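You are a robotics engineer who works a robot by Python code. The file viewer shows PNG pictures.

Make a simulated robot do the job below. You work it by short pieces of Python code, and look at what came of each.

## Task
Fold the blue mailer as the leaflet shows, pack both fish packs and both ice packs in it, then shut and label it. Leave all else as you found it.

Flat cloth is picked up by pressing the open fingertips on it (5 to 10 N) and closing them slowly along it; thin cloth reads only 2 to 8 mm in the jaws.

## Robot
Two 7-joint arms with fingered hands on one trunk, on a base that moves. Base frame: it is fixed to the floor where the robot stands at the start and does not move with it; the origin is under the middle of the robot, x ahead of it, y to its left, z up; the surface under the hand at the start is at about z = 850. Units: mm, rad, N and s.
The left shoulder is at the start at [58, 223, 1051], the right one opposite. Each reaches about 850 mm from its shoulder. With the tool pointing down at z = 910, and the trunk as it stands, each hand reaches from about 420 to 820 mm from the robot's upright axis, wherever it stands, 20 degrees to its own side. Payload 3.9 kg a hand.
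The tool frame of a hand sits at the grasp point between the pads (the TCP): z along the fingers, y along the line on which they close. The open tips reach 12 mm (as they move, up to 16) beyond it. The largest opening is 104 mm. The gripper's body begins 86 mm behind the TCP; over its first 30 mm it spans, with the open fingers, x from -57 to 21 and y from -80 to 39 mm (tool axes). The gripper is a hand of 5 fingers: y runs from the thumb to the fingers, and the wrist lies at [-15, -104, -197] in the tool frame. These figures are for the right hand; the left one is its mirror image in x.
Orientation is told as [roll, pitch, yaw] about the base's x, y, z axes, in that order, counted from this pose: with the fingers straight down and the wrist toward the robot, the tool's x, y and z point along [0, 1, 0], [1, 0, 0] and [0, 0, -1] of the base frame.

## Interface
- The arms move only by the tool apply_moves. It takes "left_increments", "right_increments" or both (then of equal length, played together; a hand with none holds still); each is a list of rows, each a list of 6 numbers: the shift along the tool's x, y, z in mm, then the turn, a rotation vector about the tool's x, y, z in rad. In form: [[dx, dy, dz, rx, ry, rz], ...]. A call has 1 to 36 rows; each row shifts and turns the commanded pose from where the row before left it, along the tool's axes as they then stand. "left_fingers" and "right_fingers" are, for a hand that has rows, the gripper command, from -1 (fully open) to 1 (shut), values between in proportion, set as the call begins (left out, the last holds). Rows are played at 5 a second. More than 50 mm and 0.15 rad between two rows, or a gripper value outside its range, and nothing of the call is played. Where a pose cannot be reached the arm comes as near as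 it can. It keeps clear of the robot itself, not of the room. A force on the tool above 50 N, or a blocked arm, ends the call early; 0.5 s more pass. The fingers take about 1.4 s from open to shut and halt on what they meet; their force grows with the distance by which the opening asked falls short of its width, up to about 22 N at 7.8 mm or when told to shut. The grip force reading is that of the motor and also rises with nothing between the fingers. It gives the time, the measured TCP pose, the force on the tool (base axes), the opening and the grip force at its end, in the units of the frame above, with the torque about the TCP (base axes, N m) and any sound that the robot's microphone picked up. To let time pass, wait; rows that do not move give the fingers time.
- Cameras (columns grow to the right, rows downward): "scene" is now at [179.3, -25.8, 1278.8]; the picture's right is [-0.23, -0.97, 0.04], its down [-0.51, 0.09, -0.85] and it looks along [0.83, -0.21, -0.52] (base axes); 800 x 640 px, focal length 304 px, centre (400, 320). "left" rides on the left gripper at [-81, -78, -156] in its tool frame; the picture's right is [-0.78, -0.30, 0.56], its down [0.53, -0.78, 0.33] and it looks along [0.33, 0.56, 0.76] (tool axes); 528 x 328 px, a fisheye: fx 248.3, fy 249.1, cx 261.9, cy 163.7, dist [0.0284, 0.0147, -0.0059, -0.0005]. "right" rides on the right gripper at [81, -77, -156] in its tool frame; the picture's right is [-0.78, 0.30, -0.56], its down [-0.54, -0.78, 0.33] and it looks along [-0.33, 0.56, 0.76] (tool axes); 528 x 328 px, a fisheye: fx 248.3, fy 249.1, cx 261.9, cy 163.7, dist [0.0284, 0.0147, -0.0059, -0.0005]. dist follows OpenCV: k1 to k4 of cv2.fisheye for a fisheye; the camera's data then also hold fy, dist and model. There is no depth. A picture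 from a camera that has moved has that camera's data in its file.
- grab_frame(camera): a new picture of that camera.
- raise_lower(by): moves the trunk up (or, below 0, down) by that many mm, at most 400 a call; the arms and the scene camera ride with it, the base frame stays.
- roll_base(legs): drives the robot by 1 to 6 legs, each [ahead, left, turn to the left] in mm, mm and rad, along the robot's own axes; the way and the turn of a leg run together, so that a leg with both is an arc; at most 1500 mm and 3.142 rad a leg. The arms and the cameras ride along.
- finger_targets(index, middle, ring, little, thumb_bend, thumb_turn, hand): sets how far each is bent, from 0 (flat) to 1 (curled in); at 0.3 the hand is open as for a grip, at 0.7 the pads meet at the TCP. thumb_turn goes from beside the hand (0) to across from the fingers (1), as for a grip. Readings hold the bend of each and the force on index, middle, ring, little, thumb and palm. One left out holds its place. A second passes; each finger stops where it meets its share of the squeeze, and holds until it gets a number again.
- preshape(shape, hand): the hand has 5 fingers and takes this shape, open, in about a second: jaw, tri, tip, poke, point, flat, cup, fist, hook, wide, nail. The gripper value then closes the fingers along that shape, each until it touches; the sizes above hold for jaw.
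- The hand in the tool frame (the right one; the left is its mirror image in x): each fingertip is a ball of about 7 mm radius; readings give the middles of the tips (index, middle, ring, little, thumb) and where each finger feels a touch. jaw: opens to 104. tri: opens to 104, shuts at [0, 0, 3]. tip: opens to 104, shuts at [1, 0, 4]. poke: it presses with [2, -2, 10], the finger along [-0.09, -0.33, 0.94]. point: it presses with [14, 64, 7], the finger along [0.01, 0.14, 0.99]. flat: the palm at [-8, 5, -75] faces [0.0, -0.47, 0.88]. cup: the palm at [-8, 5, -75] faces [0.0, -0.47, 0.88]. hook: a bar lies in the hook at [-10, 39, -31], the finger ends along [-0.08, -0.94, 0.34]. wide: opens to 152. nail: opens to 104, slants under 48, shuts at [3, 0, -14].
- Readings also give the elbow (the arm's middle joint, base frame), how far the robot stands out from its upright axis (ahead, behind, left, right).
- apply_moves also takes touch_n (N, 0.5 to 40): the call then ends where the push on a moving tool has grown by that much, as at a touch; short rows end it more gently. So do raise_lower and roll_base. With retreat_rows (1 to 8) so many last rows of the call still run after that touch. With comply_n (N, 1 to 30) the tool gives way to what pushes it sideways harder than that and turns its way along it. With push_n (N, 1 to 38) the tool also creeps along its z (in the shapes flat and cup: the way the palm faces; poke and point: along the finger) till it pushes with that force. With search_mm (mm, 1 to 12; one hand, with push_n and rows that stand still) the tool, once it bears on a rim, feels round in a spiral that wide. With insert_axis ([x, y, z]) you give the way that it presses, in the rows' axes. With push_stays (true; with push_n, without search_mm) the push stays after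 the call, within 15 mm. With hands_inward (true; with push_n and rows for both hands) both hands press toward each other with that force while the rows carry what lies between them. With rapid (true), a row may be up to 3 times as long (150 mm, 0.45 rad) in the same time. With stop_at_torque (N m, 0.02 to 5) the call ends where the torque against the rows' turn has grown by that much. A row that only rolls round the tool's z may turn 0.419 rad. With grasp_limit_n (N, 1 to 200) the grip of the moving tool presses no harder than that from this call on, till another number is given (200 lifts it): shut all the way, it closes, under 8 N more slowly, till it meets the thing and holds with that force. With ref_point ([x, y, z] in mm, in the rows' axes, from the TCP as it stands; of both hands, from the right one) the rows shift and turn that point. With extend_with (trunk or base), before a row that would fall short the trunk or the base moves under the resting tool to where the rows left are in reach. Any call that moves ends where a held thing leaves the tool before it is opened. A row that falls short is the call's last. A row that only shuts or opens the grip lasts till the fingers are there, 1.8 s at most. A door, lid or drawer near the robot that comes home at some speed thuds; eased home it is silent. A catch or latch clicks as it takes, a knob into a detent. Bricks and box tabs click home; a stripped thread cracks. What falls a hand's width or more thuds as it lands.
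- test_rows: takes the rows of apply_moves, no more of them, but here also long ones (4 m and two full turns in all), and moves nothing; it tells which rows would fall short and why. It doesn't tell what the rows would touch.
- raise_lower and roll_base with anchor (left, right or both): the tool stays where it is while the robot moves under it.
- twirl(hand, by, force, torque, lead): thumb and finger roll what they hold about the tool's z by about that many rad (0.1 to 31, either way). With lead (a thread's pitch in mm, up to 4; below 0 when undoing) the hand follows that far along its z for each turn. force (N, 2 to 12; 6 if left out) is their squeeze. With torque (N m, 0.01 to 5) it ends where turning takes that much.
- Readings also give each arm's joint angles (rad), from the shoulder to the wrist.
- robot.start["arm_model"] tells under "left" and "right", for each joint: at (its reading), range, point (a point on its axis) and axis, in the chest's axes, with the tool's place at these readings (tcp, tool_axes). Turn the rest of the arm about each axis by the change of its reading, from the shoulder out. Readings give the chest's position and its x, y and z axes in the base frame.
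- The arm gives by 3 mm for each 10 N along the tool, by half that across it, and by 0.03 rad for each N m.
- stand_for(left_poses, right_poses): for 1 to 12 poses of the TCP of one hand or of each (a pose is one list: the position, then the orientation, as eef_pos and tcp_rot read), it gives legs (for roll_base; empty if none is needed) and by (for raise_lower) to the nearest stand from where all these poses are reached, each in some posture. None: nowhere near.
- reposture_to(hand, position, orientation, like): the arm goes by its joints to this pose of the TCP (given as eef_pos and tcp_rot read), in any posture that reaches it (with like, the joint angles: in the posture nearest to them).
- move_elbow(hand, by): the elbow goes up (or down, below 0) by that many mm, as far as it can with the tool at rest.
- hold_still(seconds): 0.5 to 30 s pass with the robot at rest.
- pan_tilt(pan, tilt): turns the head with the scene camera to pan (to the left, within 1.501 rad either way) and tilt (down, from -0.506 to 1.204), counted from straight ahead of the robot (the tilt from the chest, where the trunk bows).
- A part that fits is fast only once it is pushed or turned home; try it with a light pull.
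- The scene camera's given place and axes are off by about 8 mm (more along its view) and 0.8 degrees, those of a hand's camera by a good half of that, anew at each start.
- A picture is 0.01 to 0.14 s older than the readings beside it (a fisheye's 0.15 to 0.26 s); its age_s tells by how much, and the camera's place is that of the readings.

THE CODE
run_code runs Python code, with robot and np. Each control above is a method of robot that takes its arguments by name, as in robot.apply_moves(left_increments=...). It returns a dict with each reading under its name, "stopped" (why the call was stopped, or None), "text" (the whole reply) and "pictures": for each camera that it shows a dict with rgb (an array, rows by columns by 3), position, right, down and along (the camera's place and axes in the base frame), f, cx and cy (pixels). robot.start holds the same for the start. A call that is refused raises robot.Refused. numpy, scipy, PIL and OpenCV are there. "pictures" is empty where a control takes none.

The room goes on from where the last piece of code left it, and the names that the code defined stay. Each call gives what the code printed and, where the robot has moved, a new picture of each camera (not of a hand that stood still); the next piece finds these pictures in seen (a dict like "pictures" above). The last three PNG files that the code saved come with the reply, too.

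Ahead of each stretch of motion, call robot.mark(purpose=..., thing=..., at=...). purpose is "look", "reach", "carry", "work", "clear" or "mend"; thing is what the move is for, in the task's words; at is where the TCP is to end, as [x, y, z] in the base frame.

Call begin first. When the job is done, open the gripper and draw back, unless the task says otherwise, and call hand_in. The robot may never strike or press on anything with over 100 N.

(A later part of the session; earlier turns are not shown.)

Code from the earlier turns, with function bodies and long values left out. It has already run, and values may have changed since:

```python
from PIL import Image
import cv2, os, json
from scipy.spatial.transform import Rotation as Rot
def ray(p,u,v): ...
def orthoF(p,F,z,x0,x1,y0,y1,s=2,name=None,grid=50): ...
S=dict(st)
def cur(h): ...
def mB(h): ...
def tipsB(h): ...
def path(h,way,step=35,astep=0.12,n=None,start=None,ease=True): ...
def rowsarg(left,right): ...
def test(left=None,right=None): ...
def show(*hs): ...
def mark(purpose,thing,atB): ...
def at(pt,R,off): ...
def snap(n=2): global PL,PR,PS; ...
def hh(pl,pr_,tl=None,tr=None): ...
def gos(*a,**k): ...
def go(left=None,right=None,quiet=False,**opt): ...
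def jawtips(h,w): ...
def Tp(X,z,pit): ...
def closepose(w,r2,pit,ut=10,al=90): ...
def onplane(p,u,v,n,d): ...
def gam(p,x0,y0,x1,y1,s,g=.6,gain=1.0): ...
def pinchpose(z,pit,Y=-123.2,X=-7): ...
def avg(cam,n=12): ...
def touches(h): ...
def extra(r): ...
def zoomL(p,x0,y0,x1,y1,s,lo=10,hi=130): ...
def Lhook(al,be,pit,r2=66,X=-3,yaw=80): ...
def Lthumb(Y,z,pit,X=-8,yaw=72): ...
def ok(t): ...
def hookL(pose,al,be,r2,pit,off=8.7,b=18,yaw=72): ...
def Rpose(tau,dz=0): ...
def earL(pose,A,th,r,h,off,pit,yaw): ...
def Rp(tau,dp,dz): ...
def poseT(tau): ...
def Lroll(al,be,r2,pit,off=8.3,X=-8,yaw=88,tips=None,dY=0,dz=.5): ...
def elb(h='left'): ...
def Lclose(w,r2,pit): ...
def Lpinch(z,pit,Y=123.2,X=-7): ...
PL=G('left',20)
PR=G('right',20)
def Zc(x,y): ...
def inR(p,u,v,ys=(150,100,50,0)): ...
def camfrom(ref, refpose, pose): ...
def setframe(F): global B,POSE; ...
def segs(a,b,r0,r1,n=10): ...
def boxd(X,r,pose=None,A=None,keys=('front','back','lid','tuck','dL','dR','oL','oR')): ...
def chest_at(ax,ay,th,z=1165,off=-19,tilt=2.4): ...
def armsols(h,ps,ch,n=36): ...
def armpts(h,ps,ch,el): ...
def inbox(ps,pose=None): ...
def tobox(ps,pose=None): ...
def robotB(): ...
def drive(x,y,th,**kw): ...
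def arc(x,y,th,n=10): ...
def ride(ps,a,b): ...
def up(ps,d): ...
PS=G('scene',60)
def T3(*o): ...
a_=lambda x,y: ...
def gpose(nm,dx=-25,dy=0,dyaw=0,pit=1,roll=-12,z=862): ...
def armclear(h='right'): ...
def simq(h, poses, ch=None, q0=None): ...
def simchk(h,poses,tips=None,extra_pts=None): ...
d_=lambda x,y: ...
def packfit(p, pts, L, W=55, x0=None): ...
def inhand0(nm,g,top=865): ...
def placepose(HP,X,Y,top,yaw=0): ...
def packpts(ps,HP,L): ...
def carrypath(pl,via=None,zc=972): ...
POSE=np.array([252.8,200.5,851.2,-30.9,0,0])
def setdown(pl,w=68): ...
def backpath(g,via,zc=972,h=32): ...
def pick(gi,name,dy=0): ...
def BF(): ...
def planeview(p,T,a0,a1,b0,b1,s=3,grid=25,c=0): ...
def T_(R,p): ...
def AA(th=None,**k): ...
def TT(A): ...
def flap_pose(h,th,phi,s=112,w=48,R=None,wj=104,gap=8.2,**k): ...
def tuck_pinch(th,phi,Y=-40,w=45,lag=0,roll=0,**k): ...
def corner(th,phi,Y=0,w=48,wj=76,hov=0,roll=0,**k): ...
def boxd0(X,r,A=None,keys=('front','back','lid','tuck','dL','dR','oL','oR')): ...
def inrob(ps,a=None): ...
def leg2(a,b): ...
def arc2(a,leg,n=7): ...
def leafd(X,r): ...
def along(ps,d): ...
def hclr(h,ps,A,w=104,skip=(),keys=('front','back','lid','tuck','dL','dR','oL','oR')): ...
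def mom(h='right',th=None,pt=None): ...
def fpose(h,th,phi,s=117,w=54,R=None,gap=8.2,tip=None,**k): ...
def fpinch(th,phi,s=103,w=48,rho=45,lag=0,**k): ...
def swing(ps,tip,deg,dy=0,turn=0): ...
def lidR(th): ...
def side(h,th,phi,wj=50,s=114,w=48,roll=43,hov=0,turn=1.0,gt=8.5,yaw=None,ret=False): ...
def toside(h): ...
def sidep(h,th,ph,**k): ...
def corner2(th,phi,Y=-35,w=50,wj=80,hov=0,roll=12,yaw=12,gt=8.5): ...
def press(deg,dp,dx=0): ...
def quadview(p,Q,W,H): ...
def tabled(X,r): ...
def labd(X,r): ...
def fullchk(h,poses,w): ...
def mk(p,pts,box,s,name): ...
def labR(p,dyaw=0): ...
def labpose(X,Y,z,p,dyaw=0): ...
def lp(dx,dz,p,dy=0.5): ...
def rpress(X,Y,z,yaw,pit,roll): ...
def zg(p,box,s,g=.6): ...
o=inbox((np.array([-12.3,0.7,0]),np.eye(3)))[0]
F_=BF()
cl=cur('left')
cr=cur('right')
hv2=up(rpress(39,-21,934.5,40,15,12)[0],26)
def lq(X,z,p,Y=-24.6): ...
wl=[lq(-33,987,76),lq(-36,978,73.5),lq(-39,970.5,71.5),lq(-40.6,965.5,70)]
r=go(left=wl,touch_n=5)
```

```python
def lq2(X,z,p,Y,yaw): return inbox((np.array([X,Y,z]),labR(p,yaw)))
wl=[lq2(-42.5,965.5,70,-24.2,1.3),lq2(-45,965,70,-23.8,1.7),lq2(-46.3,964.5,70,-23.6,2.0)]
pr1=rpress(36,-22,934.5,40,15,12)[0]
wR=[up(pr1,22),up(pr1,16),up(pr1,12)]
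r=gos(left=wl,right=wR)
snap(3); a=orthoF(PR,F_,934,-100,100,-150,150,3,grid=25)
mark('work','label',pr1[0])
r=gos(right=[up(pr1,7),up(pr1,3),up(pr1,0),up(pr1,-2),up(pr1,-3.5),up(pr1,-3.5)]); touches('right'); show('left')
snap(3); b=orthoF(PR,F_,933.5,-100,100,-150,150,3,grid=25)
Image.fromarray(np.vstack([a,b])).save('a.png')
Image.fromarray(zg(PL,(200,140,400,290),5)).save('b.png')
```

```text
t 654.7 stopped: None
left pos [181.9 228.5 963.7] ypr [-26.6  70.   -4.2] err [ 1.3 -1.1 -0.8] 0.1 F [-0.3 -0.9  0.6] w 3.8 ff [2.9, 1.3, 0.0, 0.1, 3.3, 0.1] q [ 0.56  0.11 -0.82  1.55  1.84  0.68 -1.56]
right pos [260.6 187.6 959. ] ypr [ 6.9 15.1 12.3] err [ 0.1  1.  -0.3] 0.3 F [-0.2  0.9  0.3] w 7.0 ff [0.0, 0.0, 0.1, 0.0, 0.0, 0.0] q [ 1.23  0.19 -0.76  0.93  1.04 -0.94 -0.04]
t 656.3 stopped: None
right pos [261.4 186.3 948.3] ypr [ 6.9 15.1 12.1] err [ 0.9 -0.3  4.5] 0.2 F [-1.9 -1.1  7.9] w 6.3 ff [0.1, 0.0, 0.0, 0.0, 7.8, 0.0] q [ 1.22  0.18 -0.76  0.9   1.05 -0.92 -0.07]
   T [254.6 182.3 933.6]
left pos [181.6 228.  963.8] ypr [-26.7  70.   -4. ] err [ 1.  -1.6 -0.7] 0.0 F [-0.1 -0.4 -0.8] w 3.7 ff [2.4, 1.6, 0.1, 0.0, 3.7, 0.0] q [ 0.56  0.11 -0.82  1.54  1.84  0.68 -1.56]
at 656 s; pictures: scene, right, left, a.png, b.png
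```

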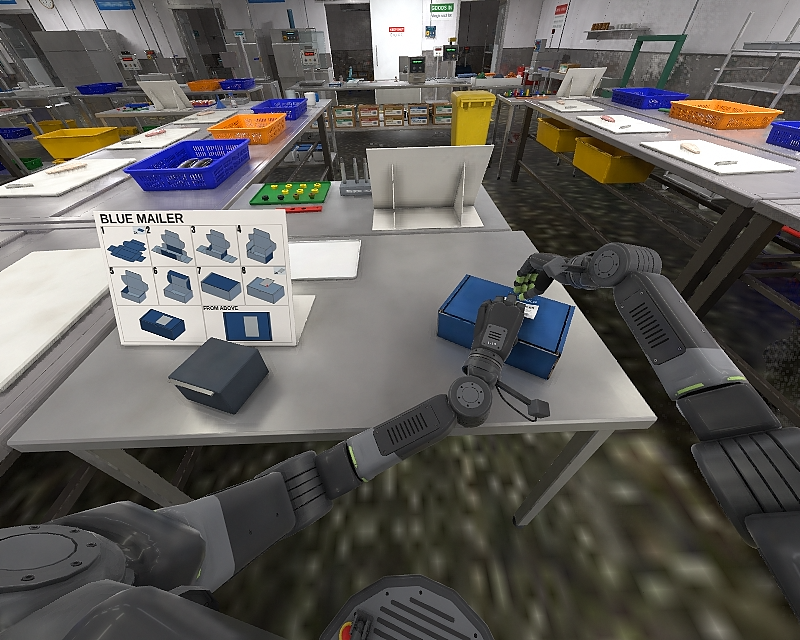

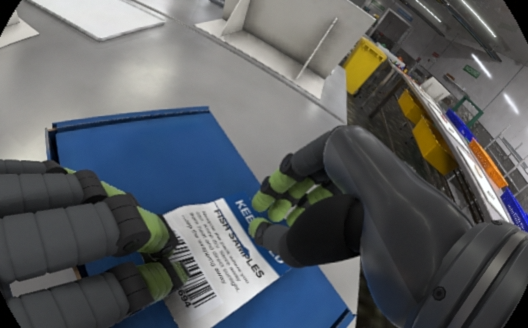

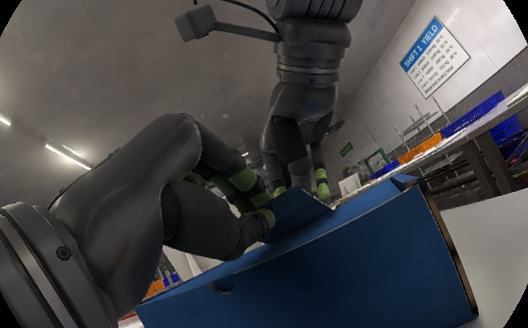

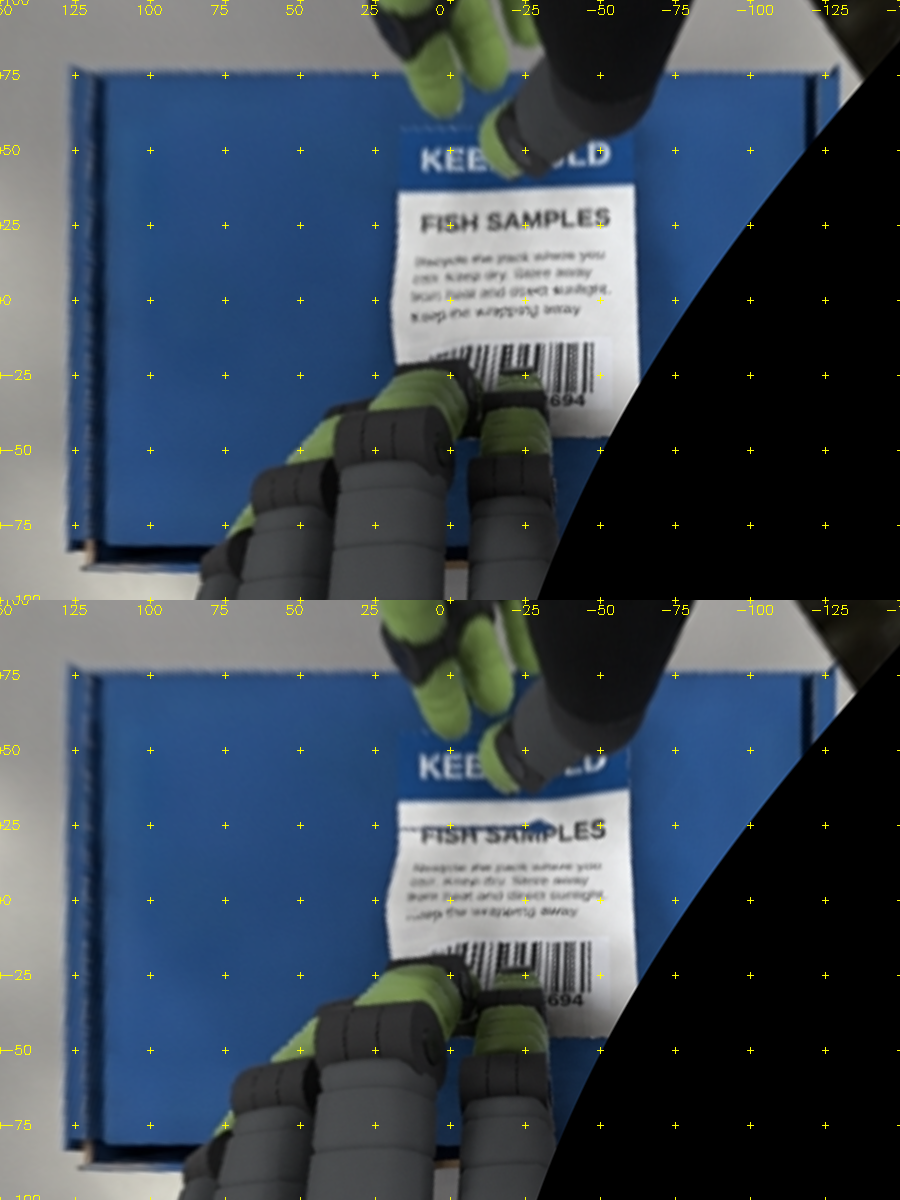

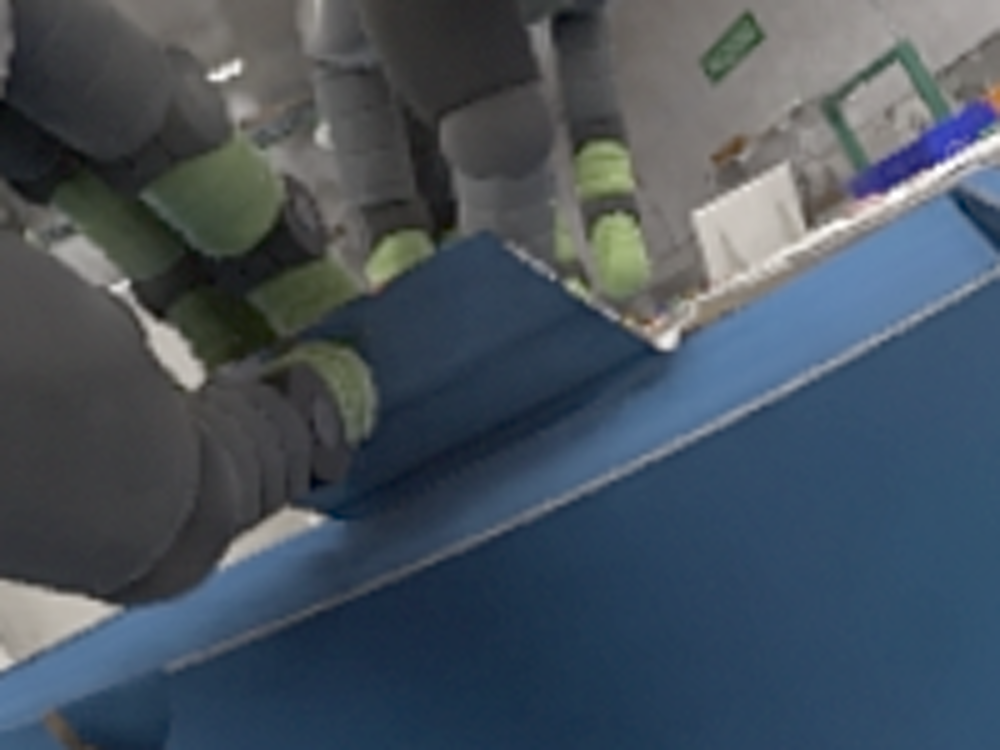

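```python
cl=tobox(cur('left'))
h1=inbox((cl[0]+[0.5,0,1.5],cl[1])); h2=inbox((cl[0]+[1,0,3],cl[1]))
mark('clear','label',inbox((cl[0]+[-45,0,14],cl[1]))[0])
r=gos(left=[h1,h2,h2,h2,h2],left_fingers=1-14/52); touches('left'); show('right'); touches('right')
snap(3); orthoF(PR,F_,933.5,-100,100,-150,150,3,'a.png',grid=25)
Image.fromarray(zg(PL,(200,140,400,290),5)).save('b.png')
```

```text
t 657.7 stopped: None
left pos [181.5 229.1 967.3] ypr [-26.7  70.   -4.2] err [ 0.1  0.1 -0.2] 0.2 F [ 0.1 -0.3  0.1] w 12.8 ff [0.1, 0.0, 0.1, 0.0, 1.1, 0.0] q [ 0.56  0.11 -0.82  1.55  1.85  0.67 -1.57]
   T [181.4 227.6 959.1]
right pos [262.5 186.5 949.1] ypr [ 7.  15.2 12.1] err [ 2.  -0.1  5.3] 0.3 F [-0.8 -0.8  8.8] w 5.2 ff [0.1, 0.1, 0.0, 0.1, 8.3, 0.0] q [ 1.22  0.18 -0.76  0.9   1.05 -0.92 -0.07]
   T [254.8 181.7 934.4]
at 658 s; pictures: scene, left, a.png, b.png
```

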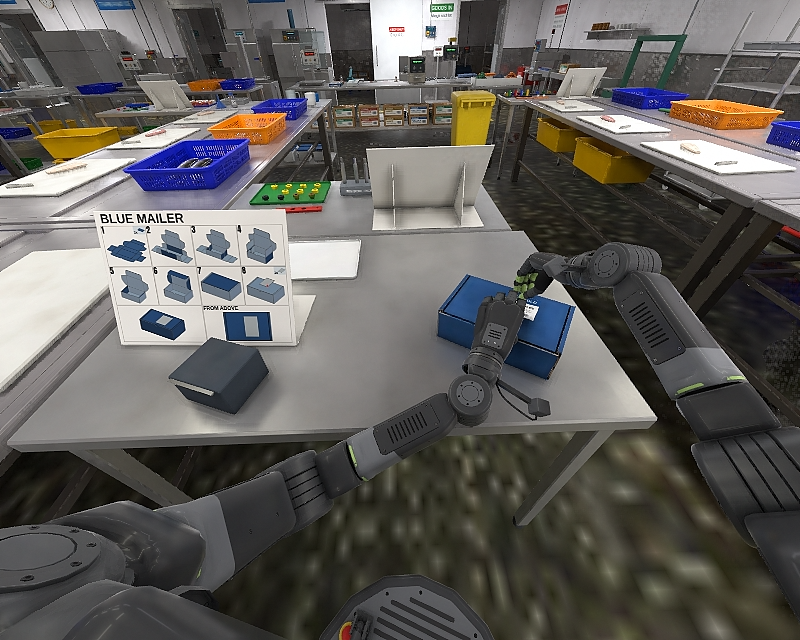

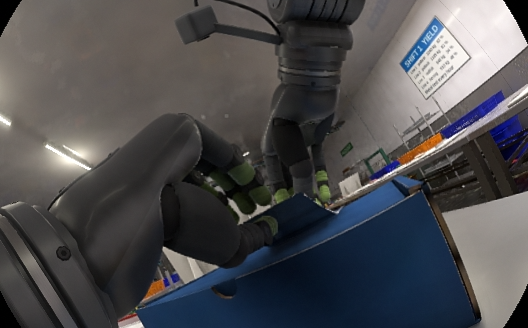

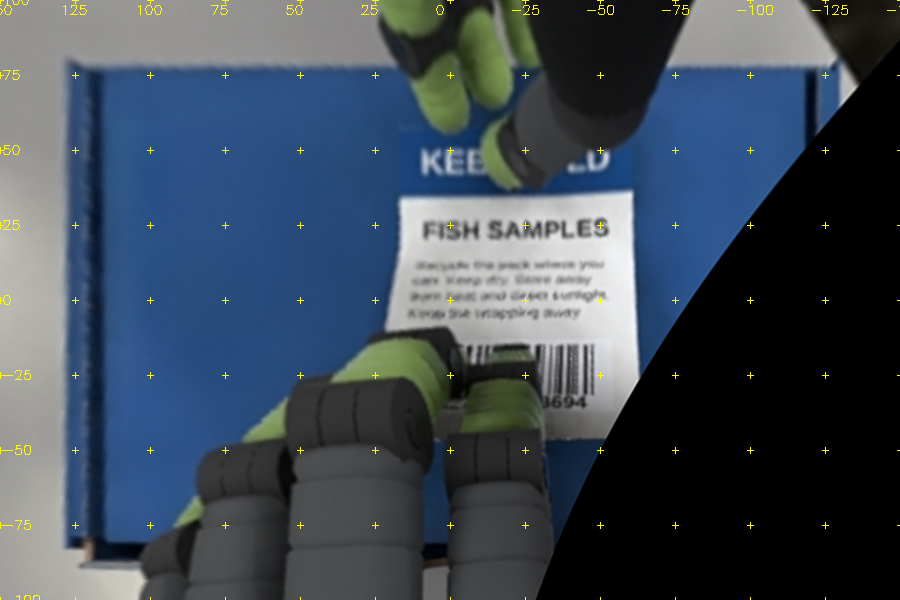

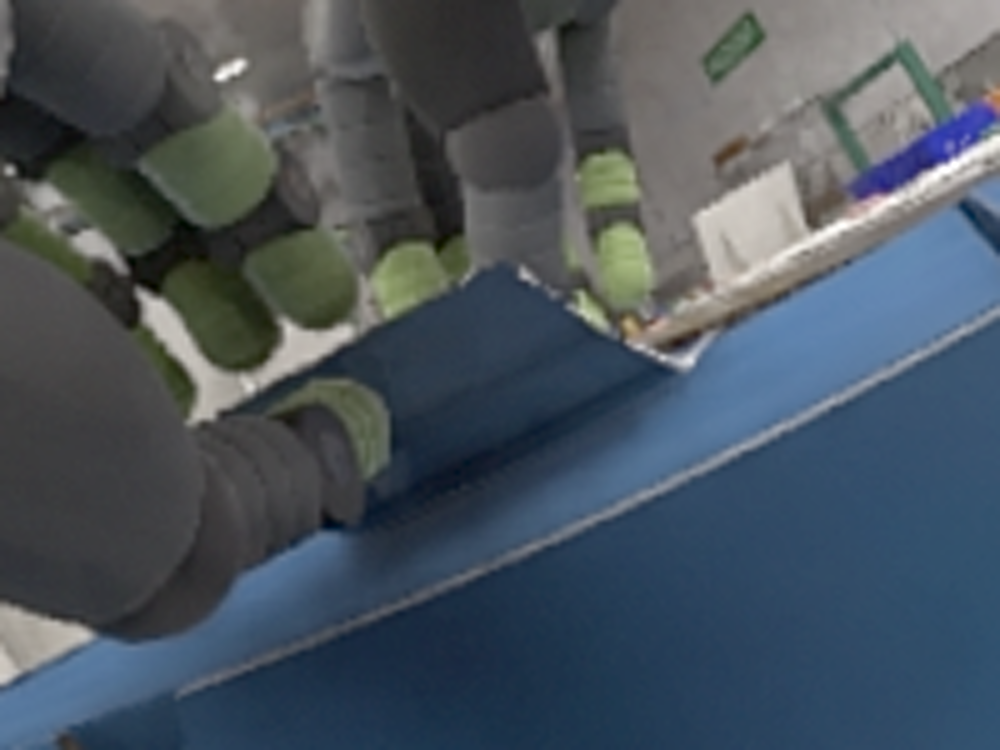

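```python
cl=tobox(cur('left'))
wl=[inbox((cl[0]+np.array(d),cl[1])) for d in ([-1.5,0,0],[-4,0,0],[-7,0,.5],[-10,0,1],[-14,0,1.5],[-18,0,2],[-23,0,3],[-28,0,4])]
r=go(left=wl,touch_n=3); touches('left'); print((np.array(S['left_wrist_force'])@F_.R).round(1)); show('right'); touches('right')
snap(3); orthoF(PR,F_,933.5,-100,100,-150,150,3,'a.png',grid=25)
Image.fromarray(zg(PL,(200,140,400,290),5)).save('b.png')
```

```text
t 658.7 stopped: stopped in row 3 (left hand): the force on the tool changed by as much as was asked; the commanded pose now lies on the row's line, as far along as the tool got
left pos [181.7 229.3 967.3] ypr [-26.7  70.   -4.2] err [1.3 0.3 0.3] 0.0 F [-0.6 -0.5  0.5] w 13.6 ff [0.1, 0.0, 0.0, 0.0, 0.7, 0.0] q [ 0.56  0.11 -0.82  1.56  1.85  0.67 -1.57]
   T [182.1 228.8 961.9]
[-0.2 -0.7  0.5]
right pos [261.4 187.4 949.8] ypr [ 7.  15.2 12.1] err [-0.5  0.4  0.2] 0.0 F [ 1.  -0.2  2.6] w 7.3 ff [0.0, 0.1, 0.1, 0.0, 2.2, 0.1] q [ 1.22  0.18 -0.75  0.91  1.04 -0.92 -0.07]
   T [249.9 182.8 933.6]
at 659 s; pictures: scene, right, a.png, b.png
```

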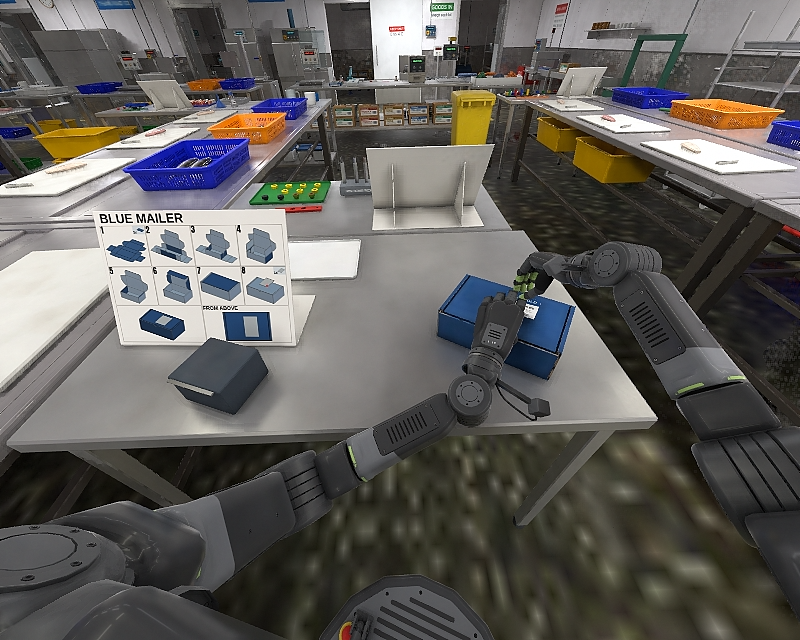

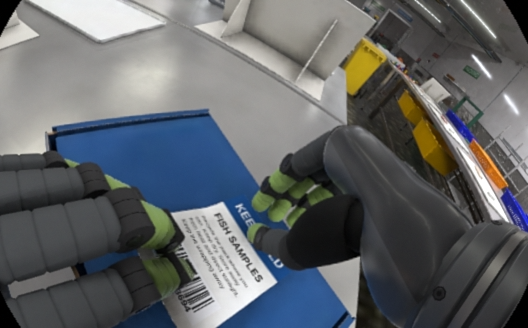

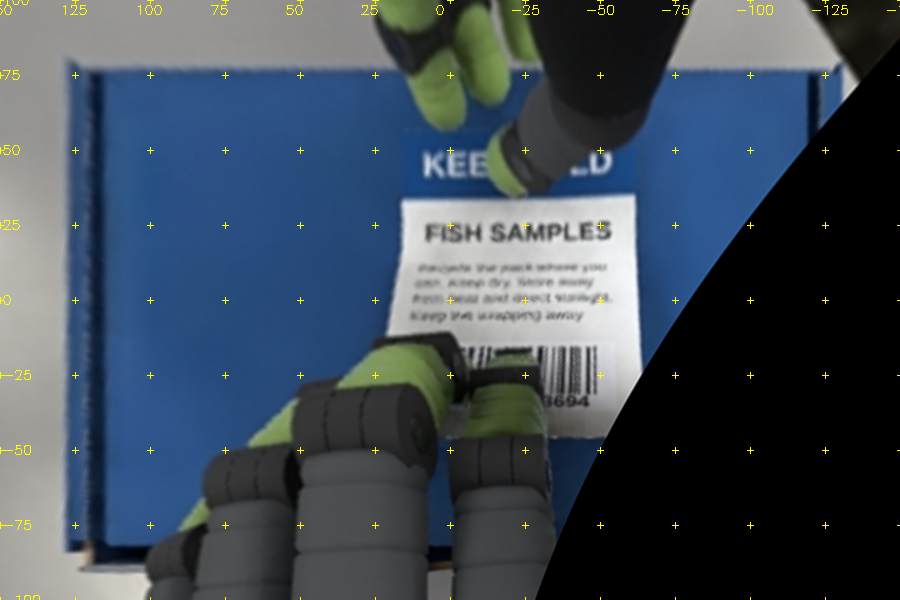

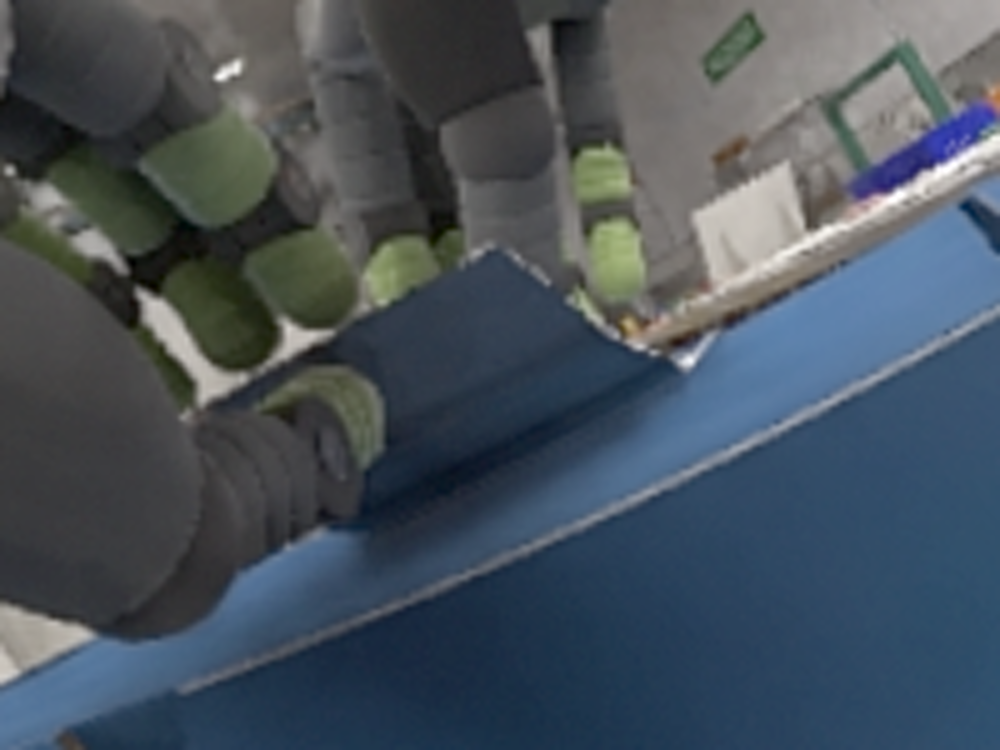

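```python
m=tobox(mB('left')); tl=np.array(S['left_fingertips']); print('TCP',m[0].round(1),'tips',(tl@m[1].T+m[0]).round(1),'touch',S['left_touch'][4])
print('right thumb',(np.array(S['right_fingertips'])@tobox(mB('right'))[1].T+tobox(mB('right'))[0]).round(1))
cR=F_.l(np.array(PR['position'])); cL=F_.l(np.array(PL['position'])); print('cams',cR.round(),cL.round())
# right edge of the label: intersect left-camera rays with the plane Y = const
for nm,uv in {'nr':(492,248),'j1':(625,338),'j2':(682,367),'far':(712,335)}.items():
    d=ray(PL,*(np.array(uv)/5+[200,140]))@F_.R
    print(nm,[(cL+d*(Y-cL[1])/d[1]).round(1).tolist() for Y in (-59,-61)])
for z in (960,965,970): print(z,(cR+(np.array([-45.7,-45,933.5])-cR)*(z-cR[2])/(933.5-cR[2])).round(1))
Image.fromarray(zg(PR,(110,180,320,328),5,.9)).save('c.png')
Image.fromarray(zg(PL,(230,175,360,260),9,.55)).save('b.png')
```

```text
TCP [-45.3 -23.1 967.3] tips [[-39.6 -27.2 974. ]
 [-39.1 -11.6 974.6]
 [-43.8   4.5 971.5]
 [-55.6  19.6 978.1]
 [-48.4 -24.9 956.1]] touch [-0.1, -4.9, 2.4]
right thumb [[ 47.8  -2.5 950.6]
 [ 59.6 -15.6 946. ]
 [ 71.3 -27.3 946.8]
 [ 82.  -40.4 955.8]
 [ 34.1 -23.1 943.6]]
cams [ -75.  -50. 1096.] [-211. -109.  952.]
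nr [[-55.6, -59.0, 966.4], [-61.7, -61.0, 965.8]]
j1 [[-16.5, -59.0, 946.9], [-24.2, -61.0, 947.1]]
j2 [[9.8, -59.0, 936.8], [1.0, -61.0, 937.4]]
far [[48.5, -59.0, 937.2], [38.3, -61.0, 937.8]]
960 [-50.5 -45.8 960. ]
965 [-51.4 -46.  965. ]
970 [-52.3 -46.2 970. ]
at 659 s; pictures: c.png, b.png
```

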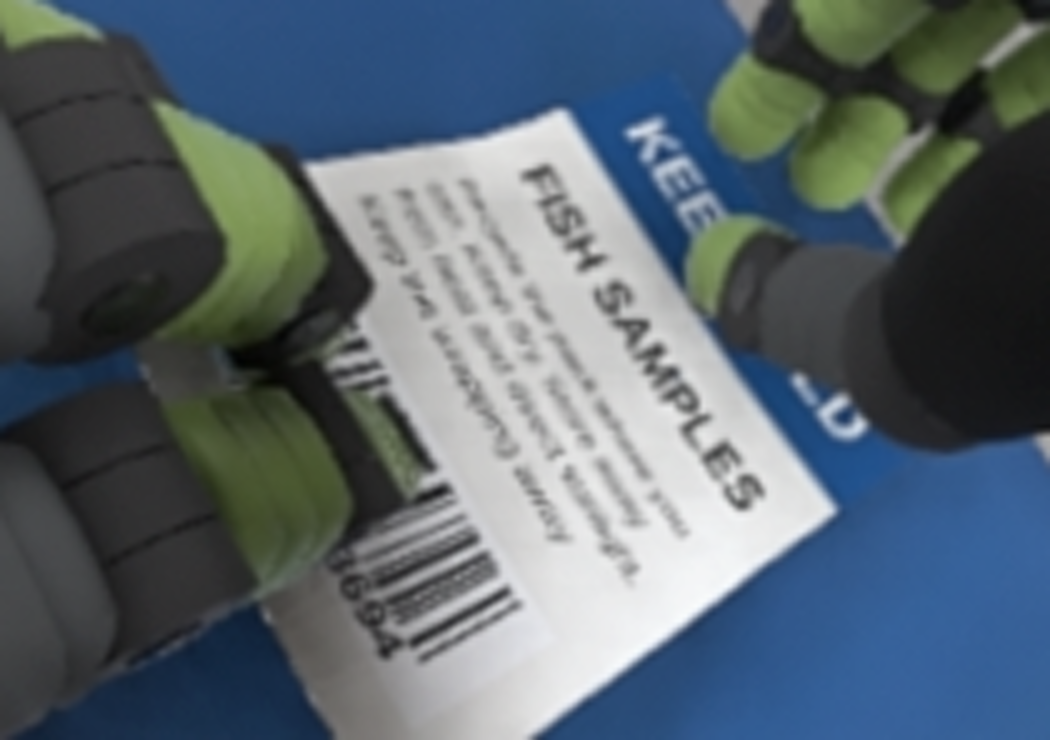

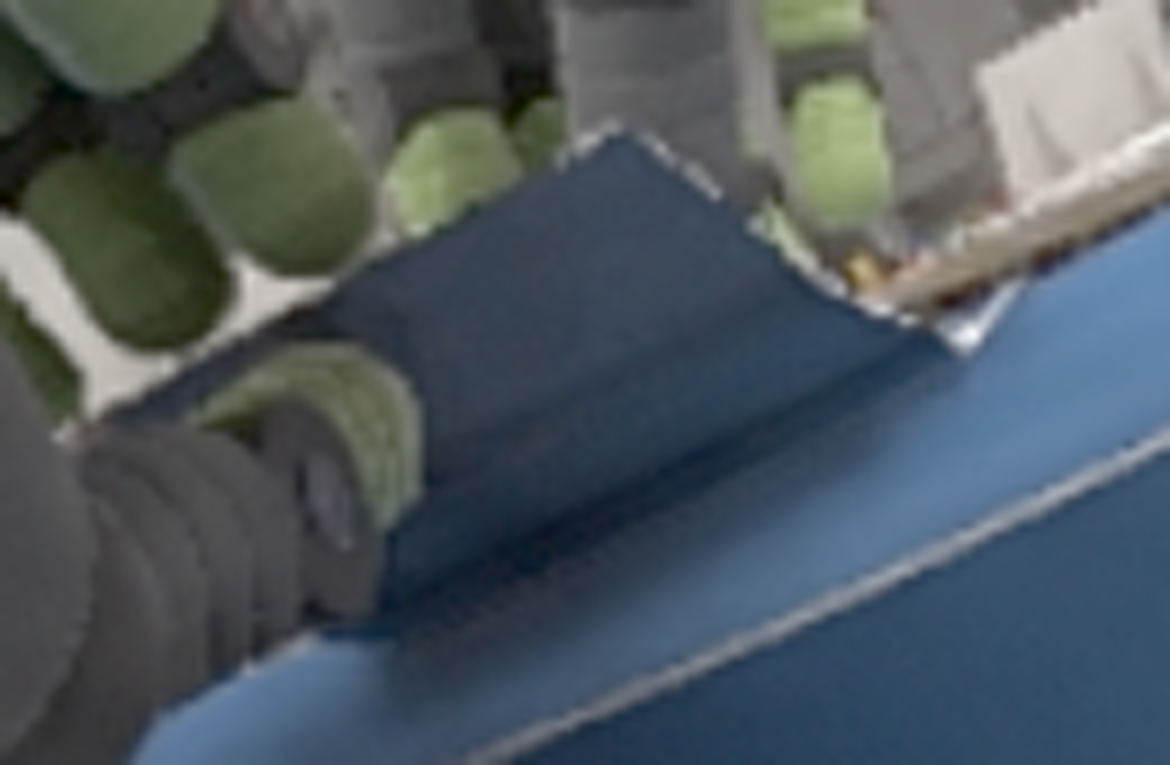

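```python
import inspect
snap(2)
from PIL import Image
Image.fromarray(zg(PS,(250,250,650,570),2.5,.8)).save('a.png')
Image.fromarray(zg(PL,(0,0,528,328),2.2,.8)).save('b.png')
Image.fromarray(zg(PR,(0,0,528,328),2.2,.8)).save('c.png')
show(); touches('left'); touches('right')
F_=BF()
print(tobox(mB('left'))[0], tobox(mB('right'))[0])
def tipsbox(h): return np.array([tobox((p,np.eye(3)))[0] for p in tipsB(h)]).round(1)
print(tipsbox('left')); print(tipsbox('right'))
print(S.keys())
```

```text
left pos [181.7 229.3 967.3] ypr [-26.7  70.   -4.2] err [1.3 0.3 0.3] 0.0 F [-0.6 -0.5  0.5] w 13.6 ff [0.1, 0.0, 0.0, 0.0, 0.7, 0.0] q [ 0.56  0.11 -0.82  1.56  1.85  0.67 -1.57]
right pos [261.4 187.4 949.8] ypr [ 7.  15.2 12.1] err [-0.5  0.4  0.2] 0.0 F [ 1.  -0.2  2.6] w 7.3 ff [0.0, 0.1, 0.1, 0.0, 2.2, 0.1] q [ 1.22  0.18 -0.75  0.91  1.04 -0.92 -0.07]
   T [182.1 228.8 961.9]
   T [249.9 182.8 933.6]
[-45.26 -23.15 967.3 ] [ 44.37 -14.89 949.8 ]
[[-39.6 -27.2 974. ]
 [-39.1 -11.6 974.6]
 [-43.8   4.5 971.5]
 [-55.6  19.6 978.1]
 [-48.4 -24.9 956.1]]
[[ 47.8  -2.5 950.6]
 [ 59.6 -15.6 946. ]
 [ 71.3 -27.3 946.8]
 [ 82.  -40.4 955.8]
 [ 34.1 -23.1 943.6]]
dict_keys(['stopped', 'text', 'clock', 'left_eef_pos', 'left_tcp_rot', 'left_wrist_force', 'left_wrist_torque', 'left_gripper_width', 'left_finger_force', 'left_shape', 'left_bend', 'left_finger forces', 'left_fingertips', 'left_joint angles', 'left_elbow', 'right_eef_pos', 'right_tcp_rot', 'right_wrist_force', 'right_wrist_torque', 'right_gripper_width', 'right_finger_force', 'right_shape', 'right_bend', 'right_finger forces', 'right_fingertips', 'right_joint angles', 'right_elbow', 'trunk travel left (down, up)', 'robot x, y, heading', 'stands out', 'chest position', 'chest axes', 'head pan, tilt', 'pictures', 'arm_model',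 "right joints allow a turn about the tool's z of", 'right_touch', 'stopped in row 6 (right hand)', "left joints allow a turn about the tool's z of", 'left_touch', 'left_mean force', 'right_mean force', 'right_still pressing with', 'stopped in row 4 (right hand)', 'stopped in row 4 (left hand)', 'stopped in row 3 (right hand)', 'stopped in row 2 (left hand)', 'stopped in row 3 (left hand)', 'left hand out of reach, approached as far as the arm can', 'heard', 'stopped in row 5 (right hand)', 'stopped in row 2 (right hand)', 'stopped in row 8 (right hand)'])
at 659 s; pictures: a.png, b.png, c.png
```

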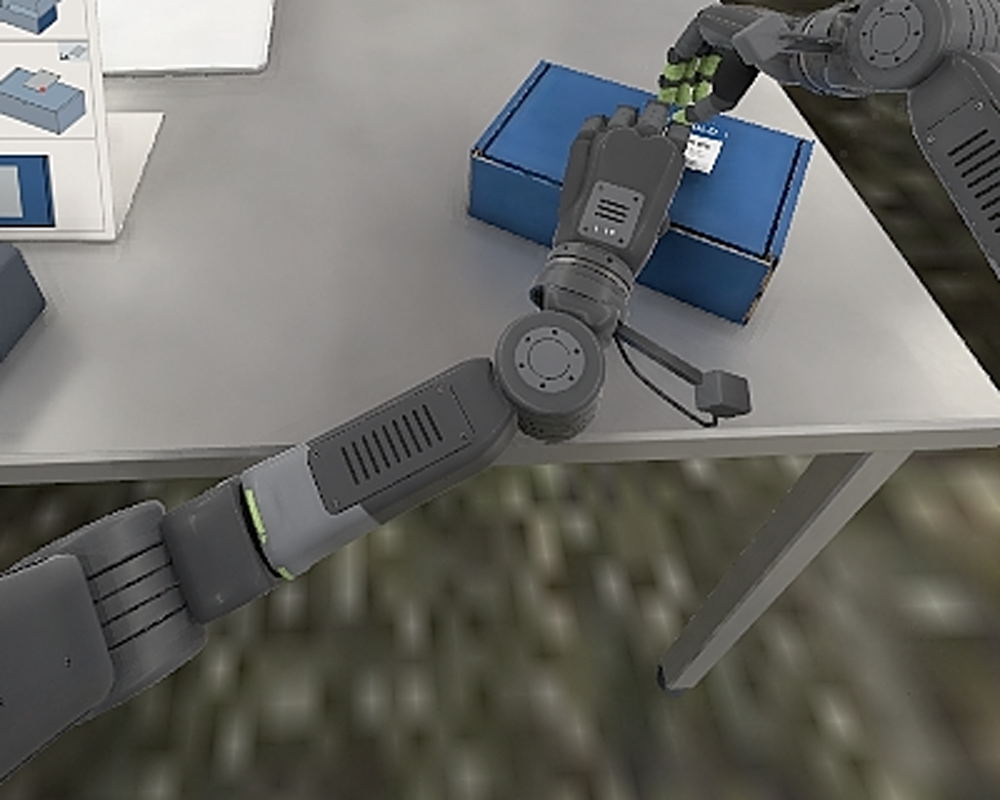

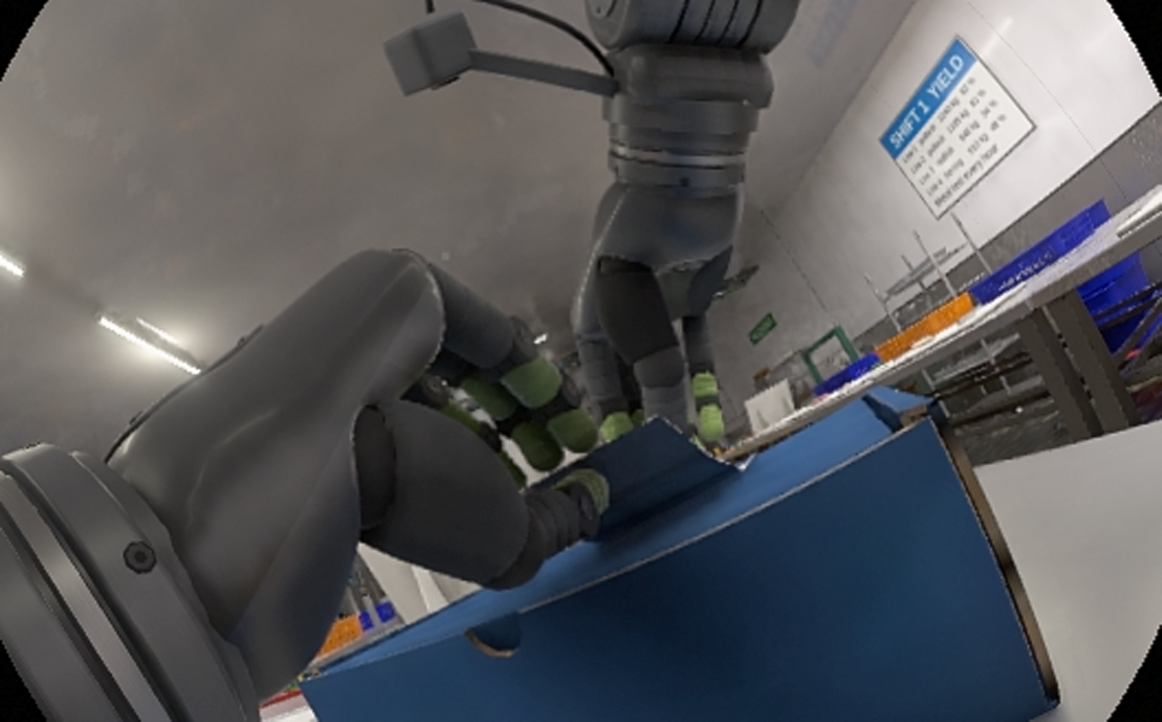

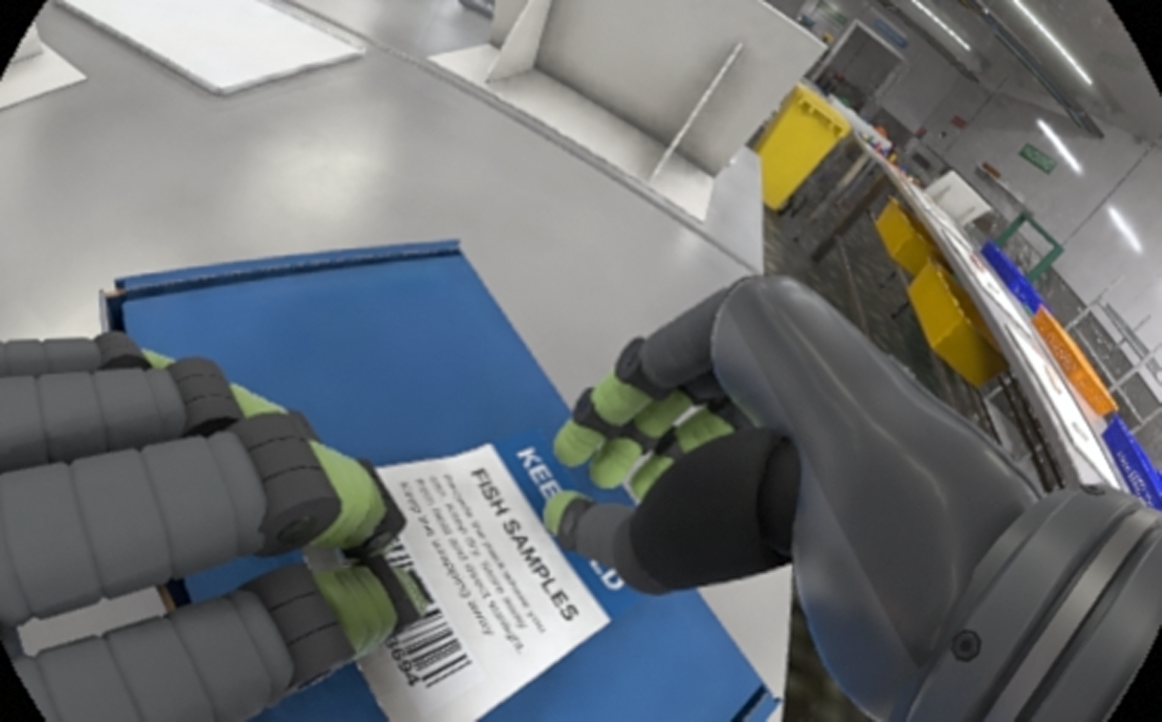

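```python
TL=np.array(S['left_fingertips']); print(TL)
def lth(X,z,p,Y=-24.9,yaw=2.0):
    R=labR(p,yaw); return inbox(at([X,Y,z],R,TL[4]))
cl=cur('left'); print(tobox(cl)[0], (tobox(cl)[0]+tobox(cl)[1]@TL[4]))
way=[lth(-50.5,954,60),lth(-52.5,951.5,48),lth(-54.5,949.5,36),lth(-56,948,25),lth(-66,948,20),lth(-80,950,20)]
for w_ in way: print(hh(w_,cur('right')), np.array([tobox((p,np.eye(3)))[0] for p in TL@w_[1].T+w_[0]]).round()[:, [0,2]].tolist())
fullchk('left',way,14)
pp=path('left',way,step=6,astep=0.08)
print(len(pp)); t=test(left=pp)
```

```text
[[ -4.4   8.1   2.9]
 [ 11.1   9.4   3.6]
 [ 27.4   5.5   0.8]
 [ 42.9   8.2 -12.1]
 [ -1.3 -11.7   0.8]]
[-46.22 -24.07 967.04] [-49.39 -25.78 955.8 ]
(34, 'palm', 'camera') [[-39.0, 970.0], [-38.0, 971.0], [-43.0, 968.0], [-54.0, 977.0], [-51.0, 954.0]]
(29, 'palm', 'camera') [[-38.0, 965.0], [-37.0, 965.0], [-43.0, 964.0], [-51.0, 974.0], [-52.0, 952.0]]
(29, 'palm', 'camera') [[-37.0, 959.0], [-37.0, 959.0], [-42.0, 959.0], [-48.0, 971.0], [-55.0, 950.0]]
(24, 'palm', 'camera') [[-37.0, 954.0], [-36.0, 954.0], [-42.0, 955.0], [-46.0, 968.0], [-56.0, 948.0]]
(22, 'palm', 'camera') [[-47.0, 953.0], [-46.0, 952.0], [-52.0, 954.0], [-54.0, 967.0], [-66.0, 948.0]]
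(23, 'palm', 'camera') [[-61.0, 955.0], [-60.0, 954.0], [-66.0, 956.0], [-68.0, 969.0], [-80.0, 950.0]]
label/disp [135, 119, 171, 244, 260, 258]
table [39, 29, 43, 81, 87, 89]
leaf 228 box 0 margin [54, 22, 1, 1, 2, 2] end elbow [-140.  507.  915.]
15
left hand would fall short: row 12 (row 12: the arm would meet the robot's body; short by 5.0 mm and 0.035 rad; another posture of the arm reaches the last pose; with extend_with the robot looks for a place from which the rows are in reach)
left fingertips at the last pose, as now bent (base frame): [[602.0, -363.0, 955.0], [615.0, -352.0, 955.0], [624.0, -338.0, 956.0], [634.0, -326.0, 968.0], [592.0, -346.0, 950.0]]
at 659 s; pictures: scene
```

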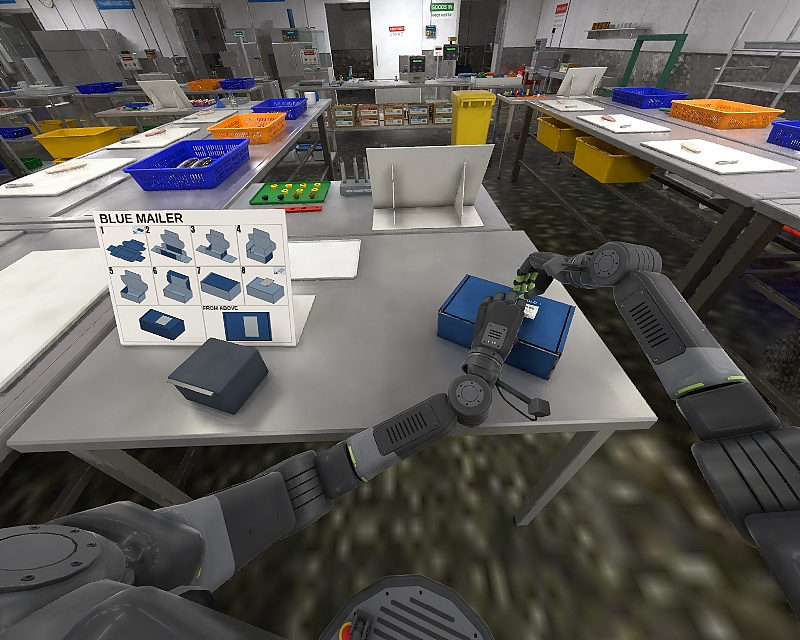

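```python
def lth2(X,z,p,lean=0,Y=-25.8,yaw=2.0):
    R=Rot.from_rotvec([np.radians(-lean),0,0]).as_matrix()@labR(p,yaw); return inbox(at([X,Y,z],R,TL[4]))
for lean,yw in [(0,2),(8,2),(0,-8),(8,-8)]:
    way=[lth2(-51,954,60,lean*.2,yaw=2+(yw-2)*.2),lth2(-53,951.5,48,lean*.5,yaw=2+(yw-2)*.5),lth2(-55,949.5,38,lean*.8,yaw=2+(yw-2)*.8),lth2(-57,948,30,lean,yaw=yw),lth2(-67,948,28,lean,yaw=yw),lth2(-80,950,28,lean,yaw=yw)]
    print(lean,yw,[hh(w_,cur('right'))[0] for w_ in way])
    pp=path('left',way,step=6,astep=0.08)
    t=robot.test_rows(**rowsarg(pp,None)[0]); print(len(pp),t['text'][:200])
    w_=way[3]; print(np.array([tobox((p,np.eye(3)))[0] for p in TL@w_[1].T+w_[0]]).round().tolist())
```

```text
0 2 [34, 29, 29, 27, 26, 25]
14 every row is in reach
left fingertips at the last pose, as now bent (base frame): [[601.0, -362.0, 957.0], [613.0, -352.0, 958.0], [622.0, -338.0, 959.0], [631.0, -324.0, 970.0], [591.0, -346.0, 950.0
[[-39.0, -28.0, 956.0], [-38.0, -12.0, 956.0], [-44.0, 4.0, 956.0], [-49.0, 19.0, 969.0], [-57.0, -26.0, 948.0]]
8 2 [35, 31, 33, 31, 33, 32]
14 left hand would fall short: row 10, 11, 12 (row 10: the arm would meet the robot's body; short by 2.0 mm and 0.052 rad; another posture of the arm reaches the last pose; with extend_with the robot loo
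[[-39.0, -27.0, 956.0], [-38.0, -11.0, 954.0], [-44.0, 5.0, 952.0], [-49.0, 22.0, 962.0], [-57.0, -26.0, 948.0]]
0 -8 [35, 30, 30, 28, 28, 26]
14 left hand would fall short: row 8, 9, 10, 11 (row 8: joint 5 at its end (1 is at the shoulder); short by 1.0 mm and 0.07 rad; another posture of the arm reaches the last pose; with extend_with the rob
[[-39.0, -31.0, 956.0], [-36.0, -16.0, 956.0], [-39.0, 1.0, 956.0], [-41.0, 17.0, 969.0], [-57.0, -26.0, 948.0]]
8 -8 [35, 33, 34, 30, 35, 33]
14 left hand would fall short: row 8, 9, 10, 11 (row 8: joint 5 at its end (1 is at the shoulder); short by 1.0 mm and 0.087 rad; another posture of the arm reaches the last pose; with extend_with the ro
[[-39.0, -30.0, 957.0], [-36.0, -15.0, 954.0], [-39.0, 2.0, 952.0], [-41.0, 20.0, 962.0], [-57.0, -26.0, 948.0]]
at 659 s; pictures: scene
```

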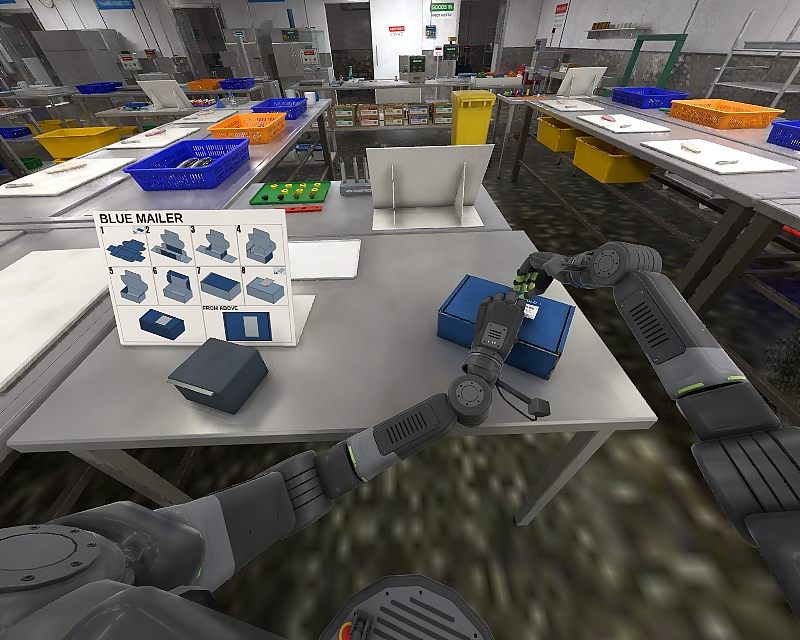

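```python
T26=np.array(jawtips('left',26)); print(T26.round(1))
def lth3(X,z,p,Y=-25.8,yaw=2.0):
    R=labR(p,yaw); return inbox(at([X,Y,z],R,T26[4]))
way=[lth3(-52,951.5,60),lth3(-53.5,950.5,48),lth3(-55.5,949.5,38),lth3(-57.5,948.5,30)]
print([hh(w_,cur('right'),tl=T26)[0] for w_ in way])
pp=path('left',way,step=6,astep=0.08)
if ok(test(left=pp)):
    mark('work','label',cur('right')[0])
    r=go(right=[cur('right')]*6,push_n=15,push_stays=True)
    touches('right'); print(tipsbox('right')[4], r['text'][:600])
```

```text
[[ -6.   20.    3.8]
 [ 11.   20.    4. ]
 [ 27.2  21.    0. ]
 [ 42.2  21.8 -13.8]
 [ -0.  -21.    2.8]]
[27, 22, 17, 14]
every row is in reach
left fingertips at the last pose, as now bent (base frame): [[619.0, -386.0, 963.0], [632.0, -375.0, 963.0], [641.0, -361.0, 964.0], [649.0, -347.0, 975.0], [610.0, -370.0, 954.0]]
t 660.5 stopped: None
  > right_still pressing with: 15
right pos [263.4 188.  947.9] ypr [ 7.  15.4 12.1] err [-0.6 -1.5  9. ] 0.0 F [-4.4 -1.4 13.8] w 6.5 ff [0.0, 0.0, 0.0, 0.1, 13.2, 0.0] q [ 1.22  0.17 -0.75  0.88  1.05 -0.91 -0.08]
   T [256.4 182.8 933.3]
[ 38.3 -18.4 943.4] clock: 660.5
left_eef_pos: [614.6, -371.2, 967.6]
left_tcp_rot: [-0.07, -1.223, -0.77]
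left_wrist_force: [2.0, 0.3, 0.1]
left_mean force: [0.39, -0.02, -0.16]
left_wrist_torque: [0.04, 0.04, 0.02]
left_gripper_width: 14.2
left_finger_force: 0.1
left_shape: jaw
left_bend: [0.7, 0.69, 0.7, 0.7, 0.62, 1.0]
left_finger forces: [0.1, 0.0, 0.1, 0.1, 0.5, 0.0]
left_fingertips: [[-4.4, 8.1, 2.9], [11.1, 9.4, 3.6], [27.4, 5.5, 0.8], [42.9, 8.2, -12.1], [-0.7, -14.6, 1.4]]
left_touch: [-, -, -, -, [0.1, -6.7, 2.2]]
left_joint angles: [0.56, 0.108, -0.82, 1.546, 1.848, 0.674, -1.567]
left_elbow: [454.8,
at 660 s; pictures: scene
```

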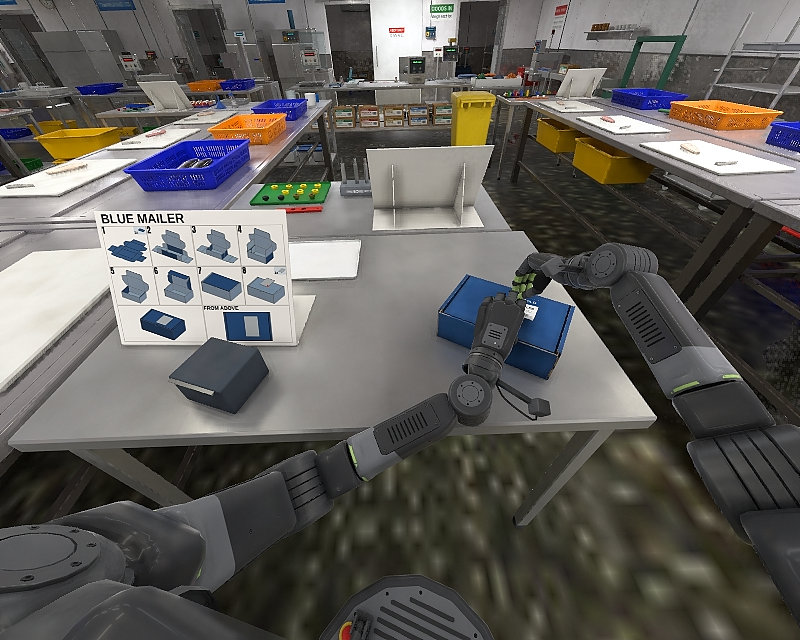

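```python
snap(2)
orthoF(PR,F_,933.5,-100,100,-150,150,3,'a.png',grid=25)
Image.fromarray(zg(PL,(150,120,450,328),3.5,.7)).save('b.png')
Image.fromarray(zg(PR,(100,150,400,328),3.5,.8)).save('c.png')
print(tipsbox('left')); touches('left')
print([hh(w_,mB('right'),tl=T26) for w_ in way])
print([hh(w_,mB('right')) for w_ in way])
```

```text
[[-40.1 -27.3 974.3]
 [-39.7 -11.7 974.9]
 [-44.3   4.3 971.8]
 [-56.2  19.5 978.4]
 [-49.4 -24.5 953.4]]
   T [181.  229.6 960.6]
[(25, 'palm', 'camera'), (20, 'palm', 'camera'), (17, 'index2', 'thenar'), (15, 'index2', 'thenar')]
[(25, 'palm', 'camera'), (20, 'palm', 'camera'), (20, 'palm', 'camera'), (18, 'palm', 'camera')]
at 660 s; pictures: a.png, b.png, c.png
```

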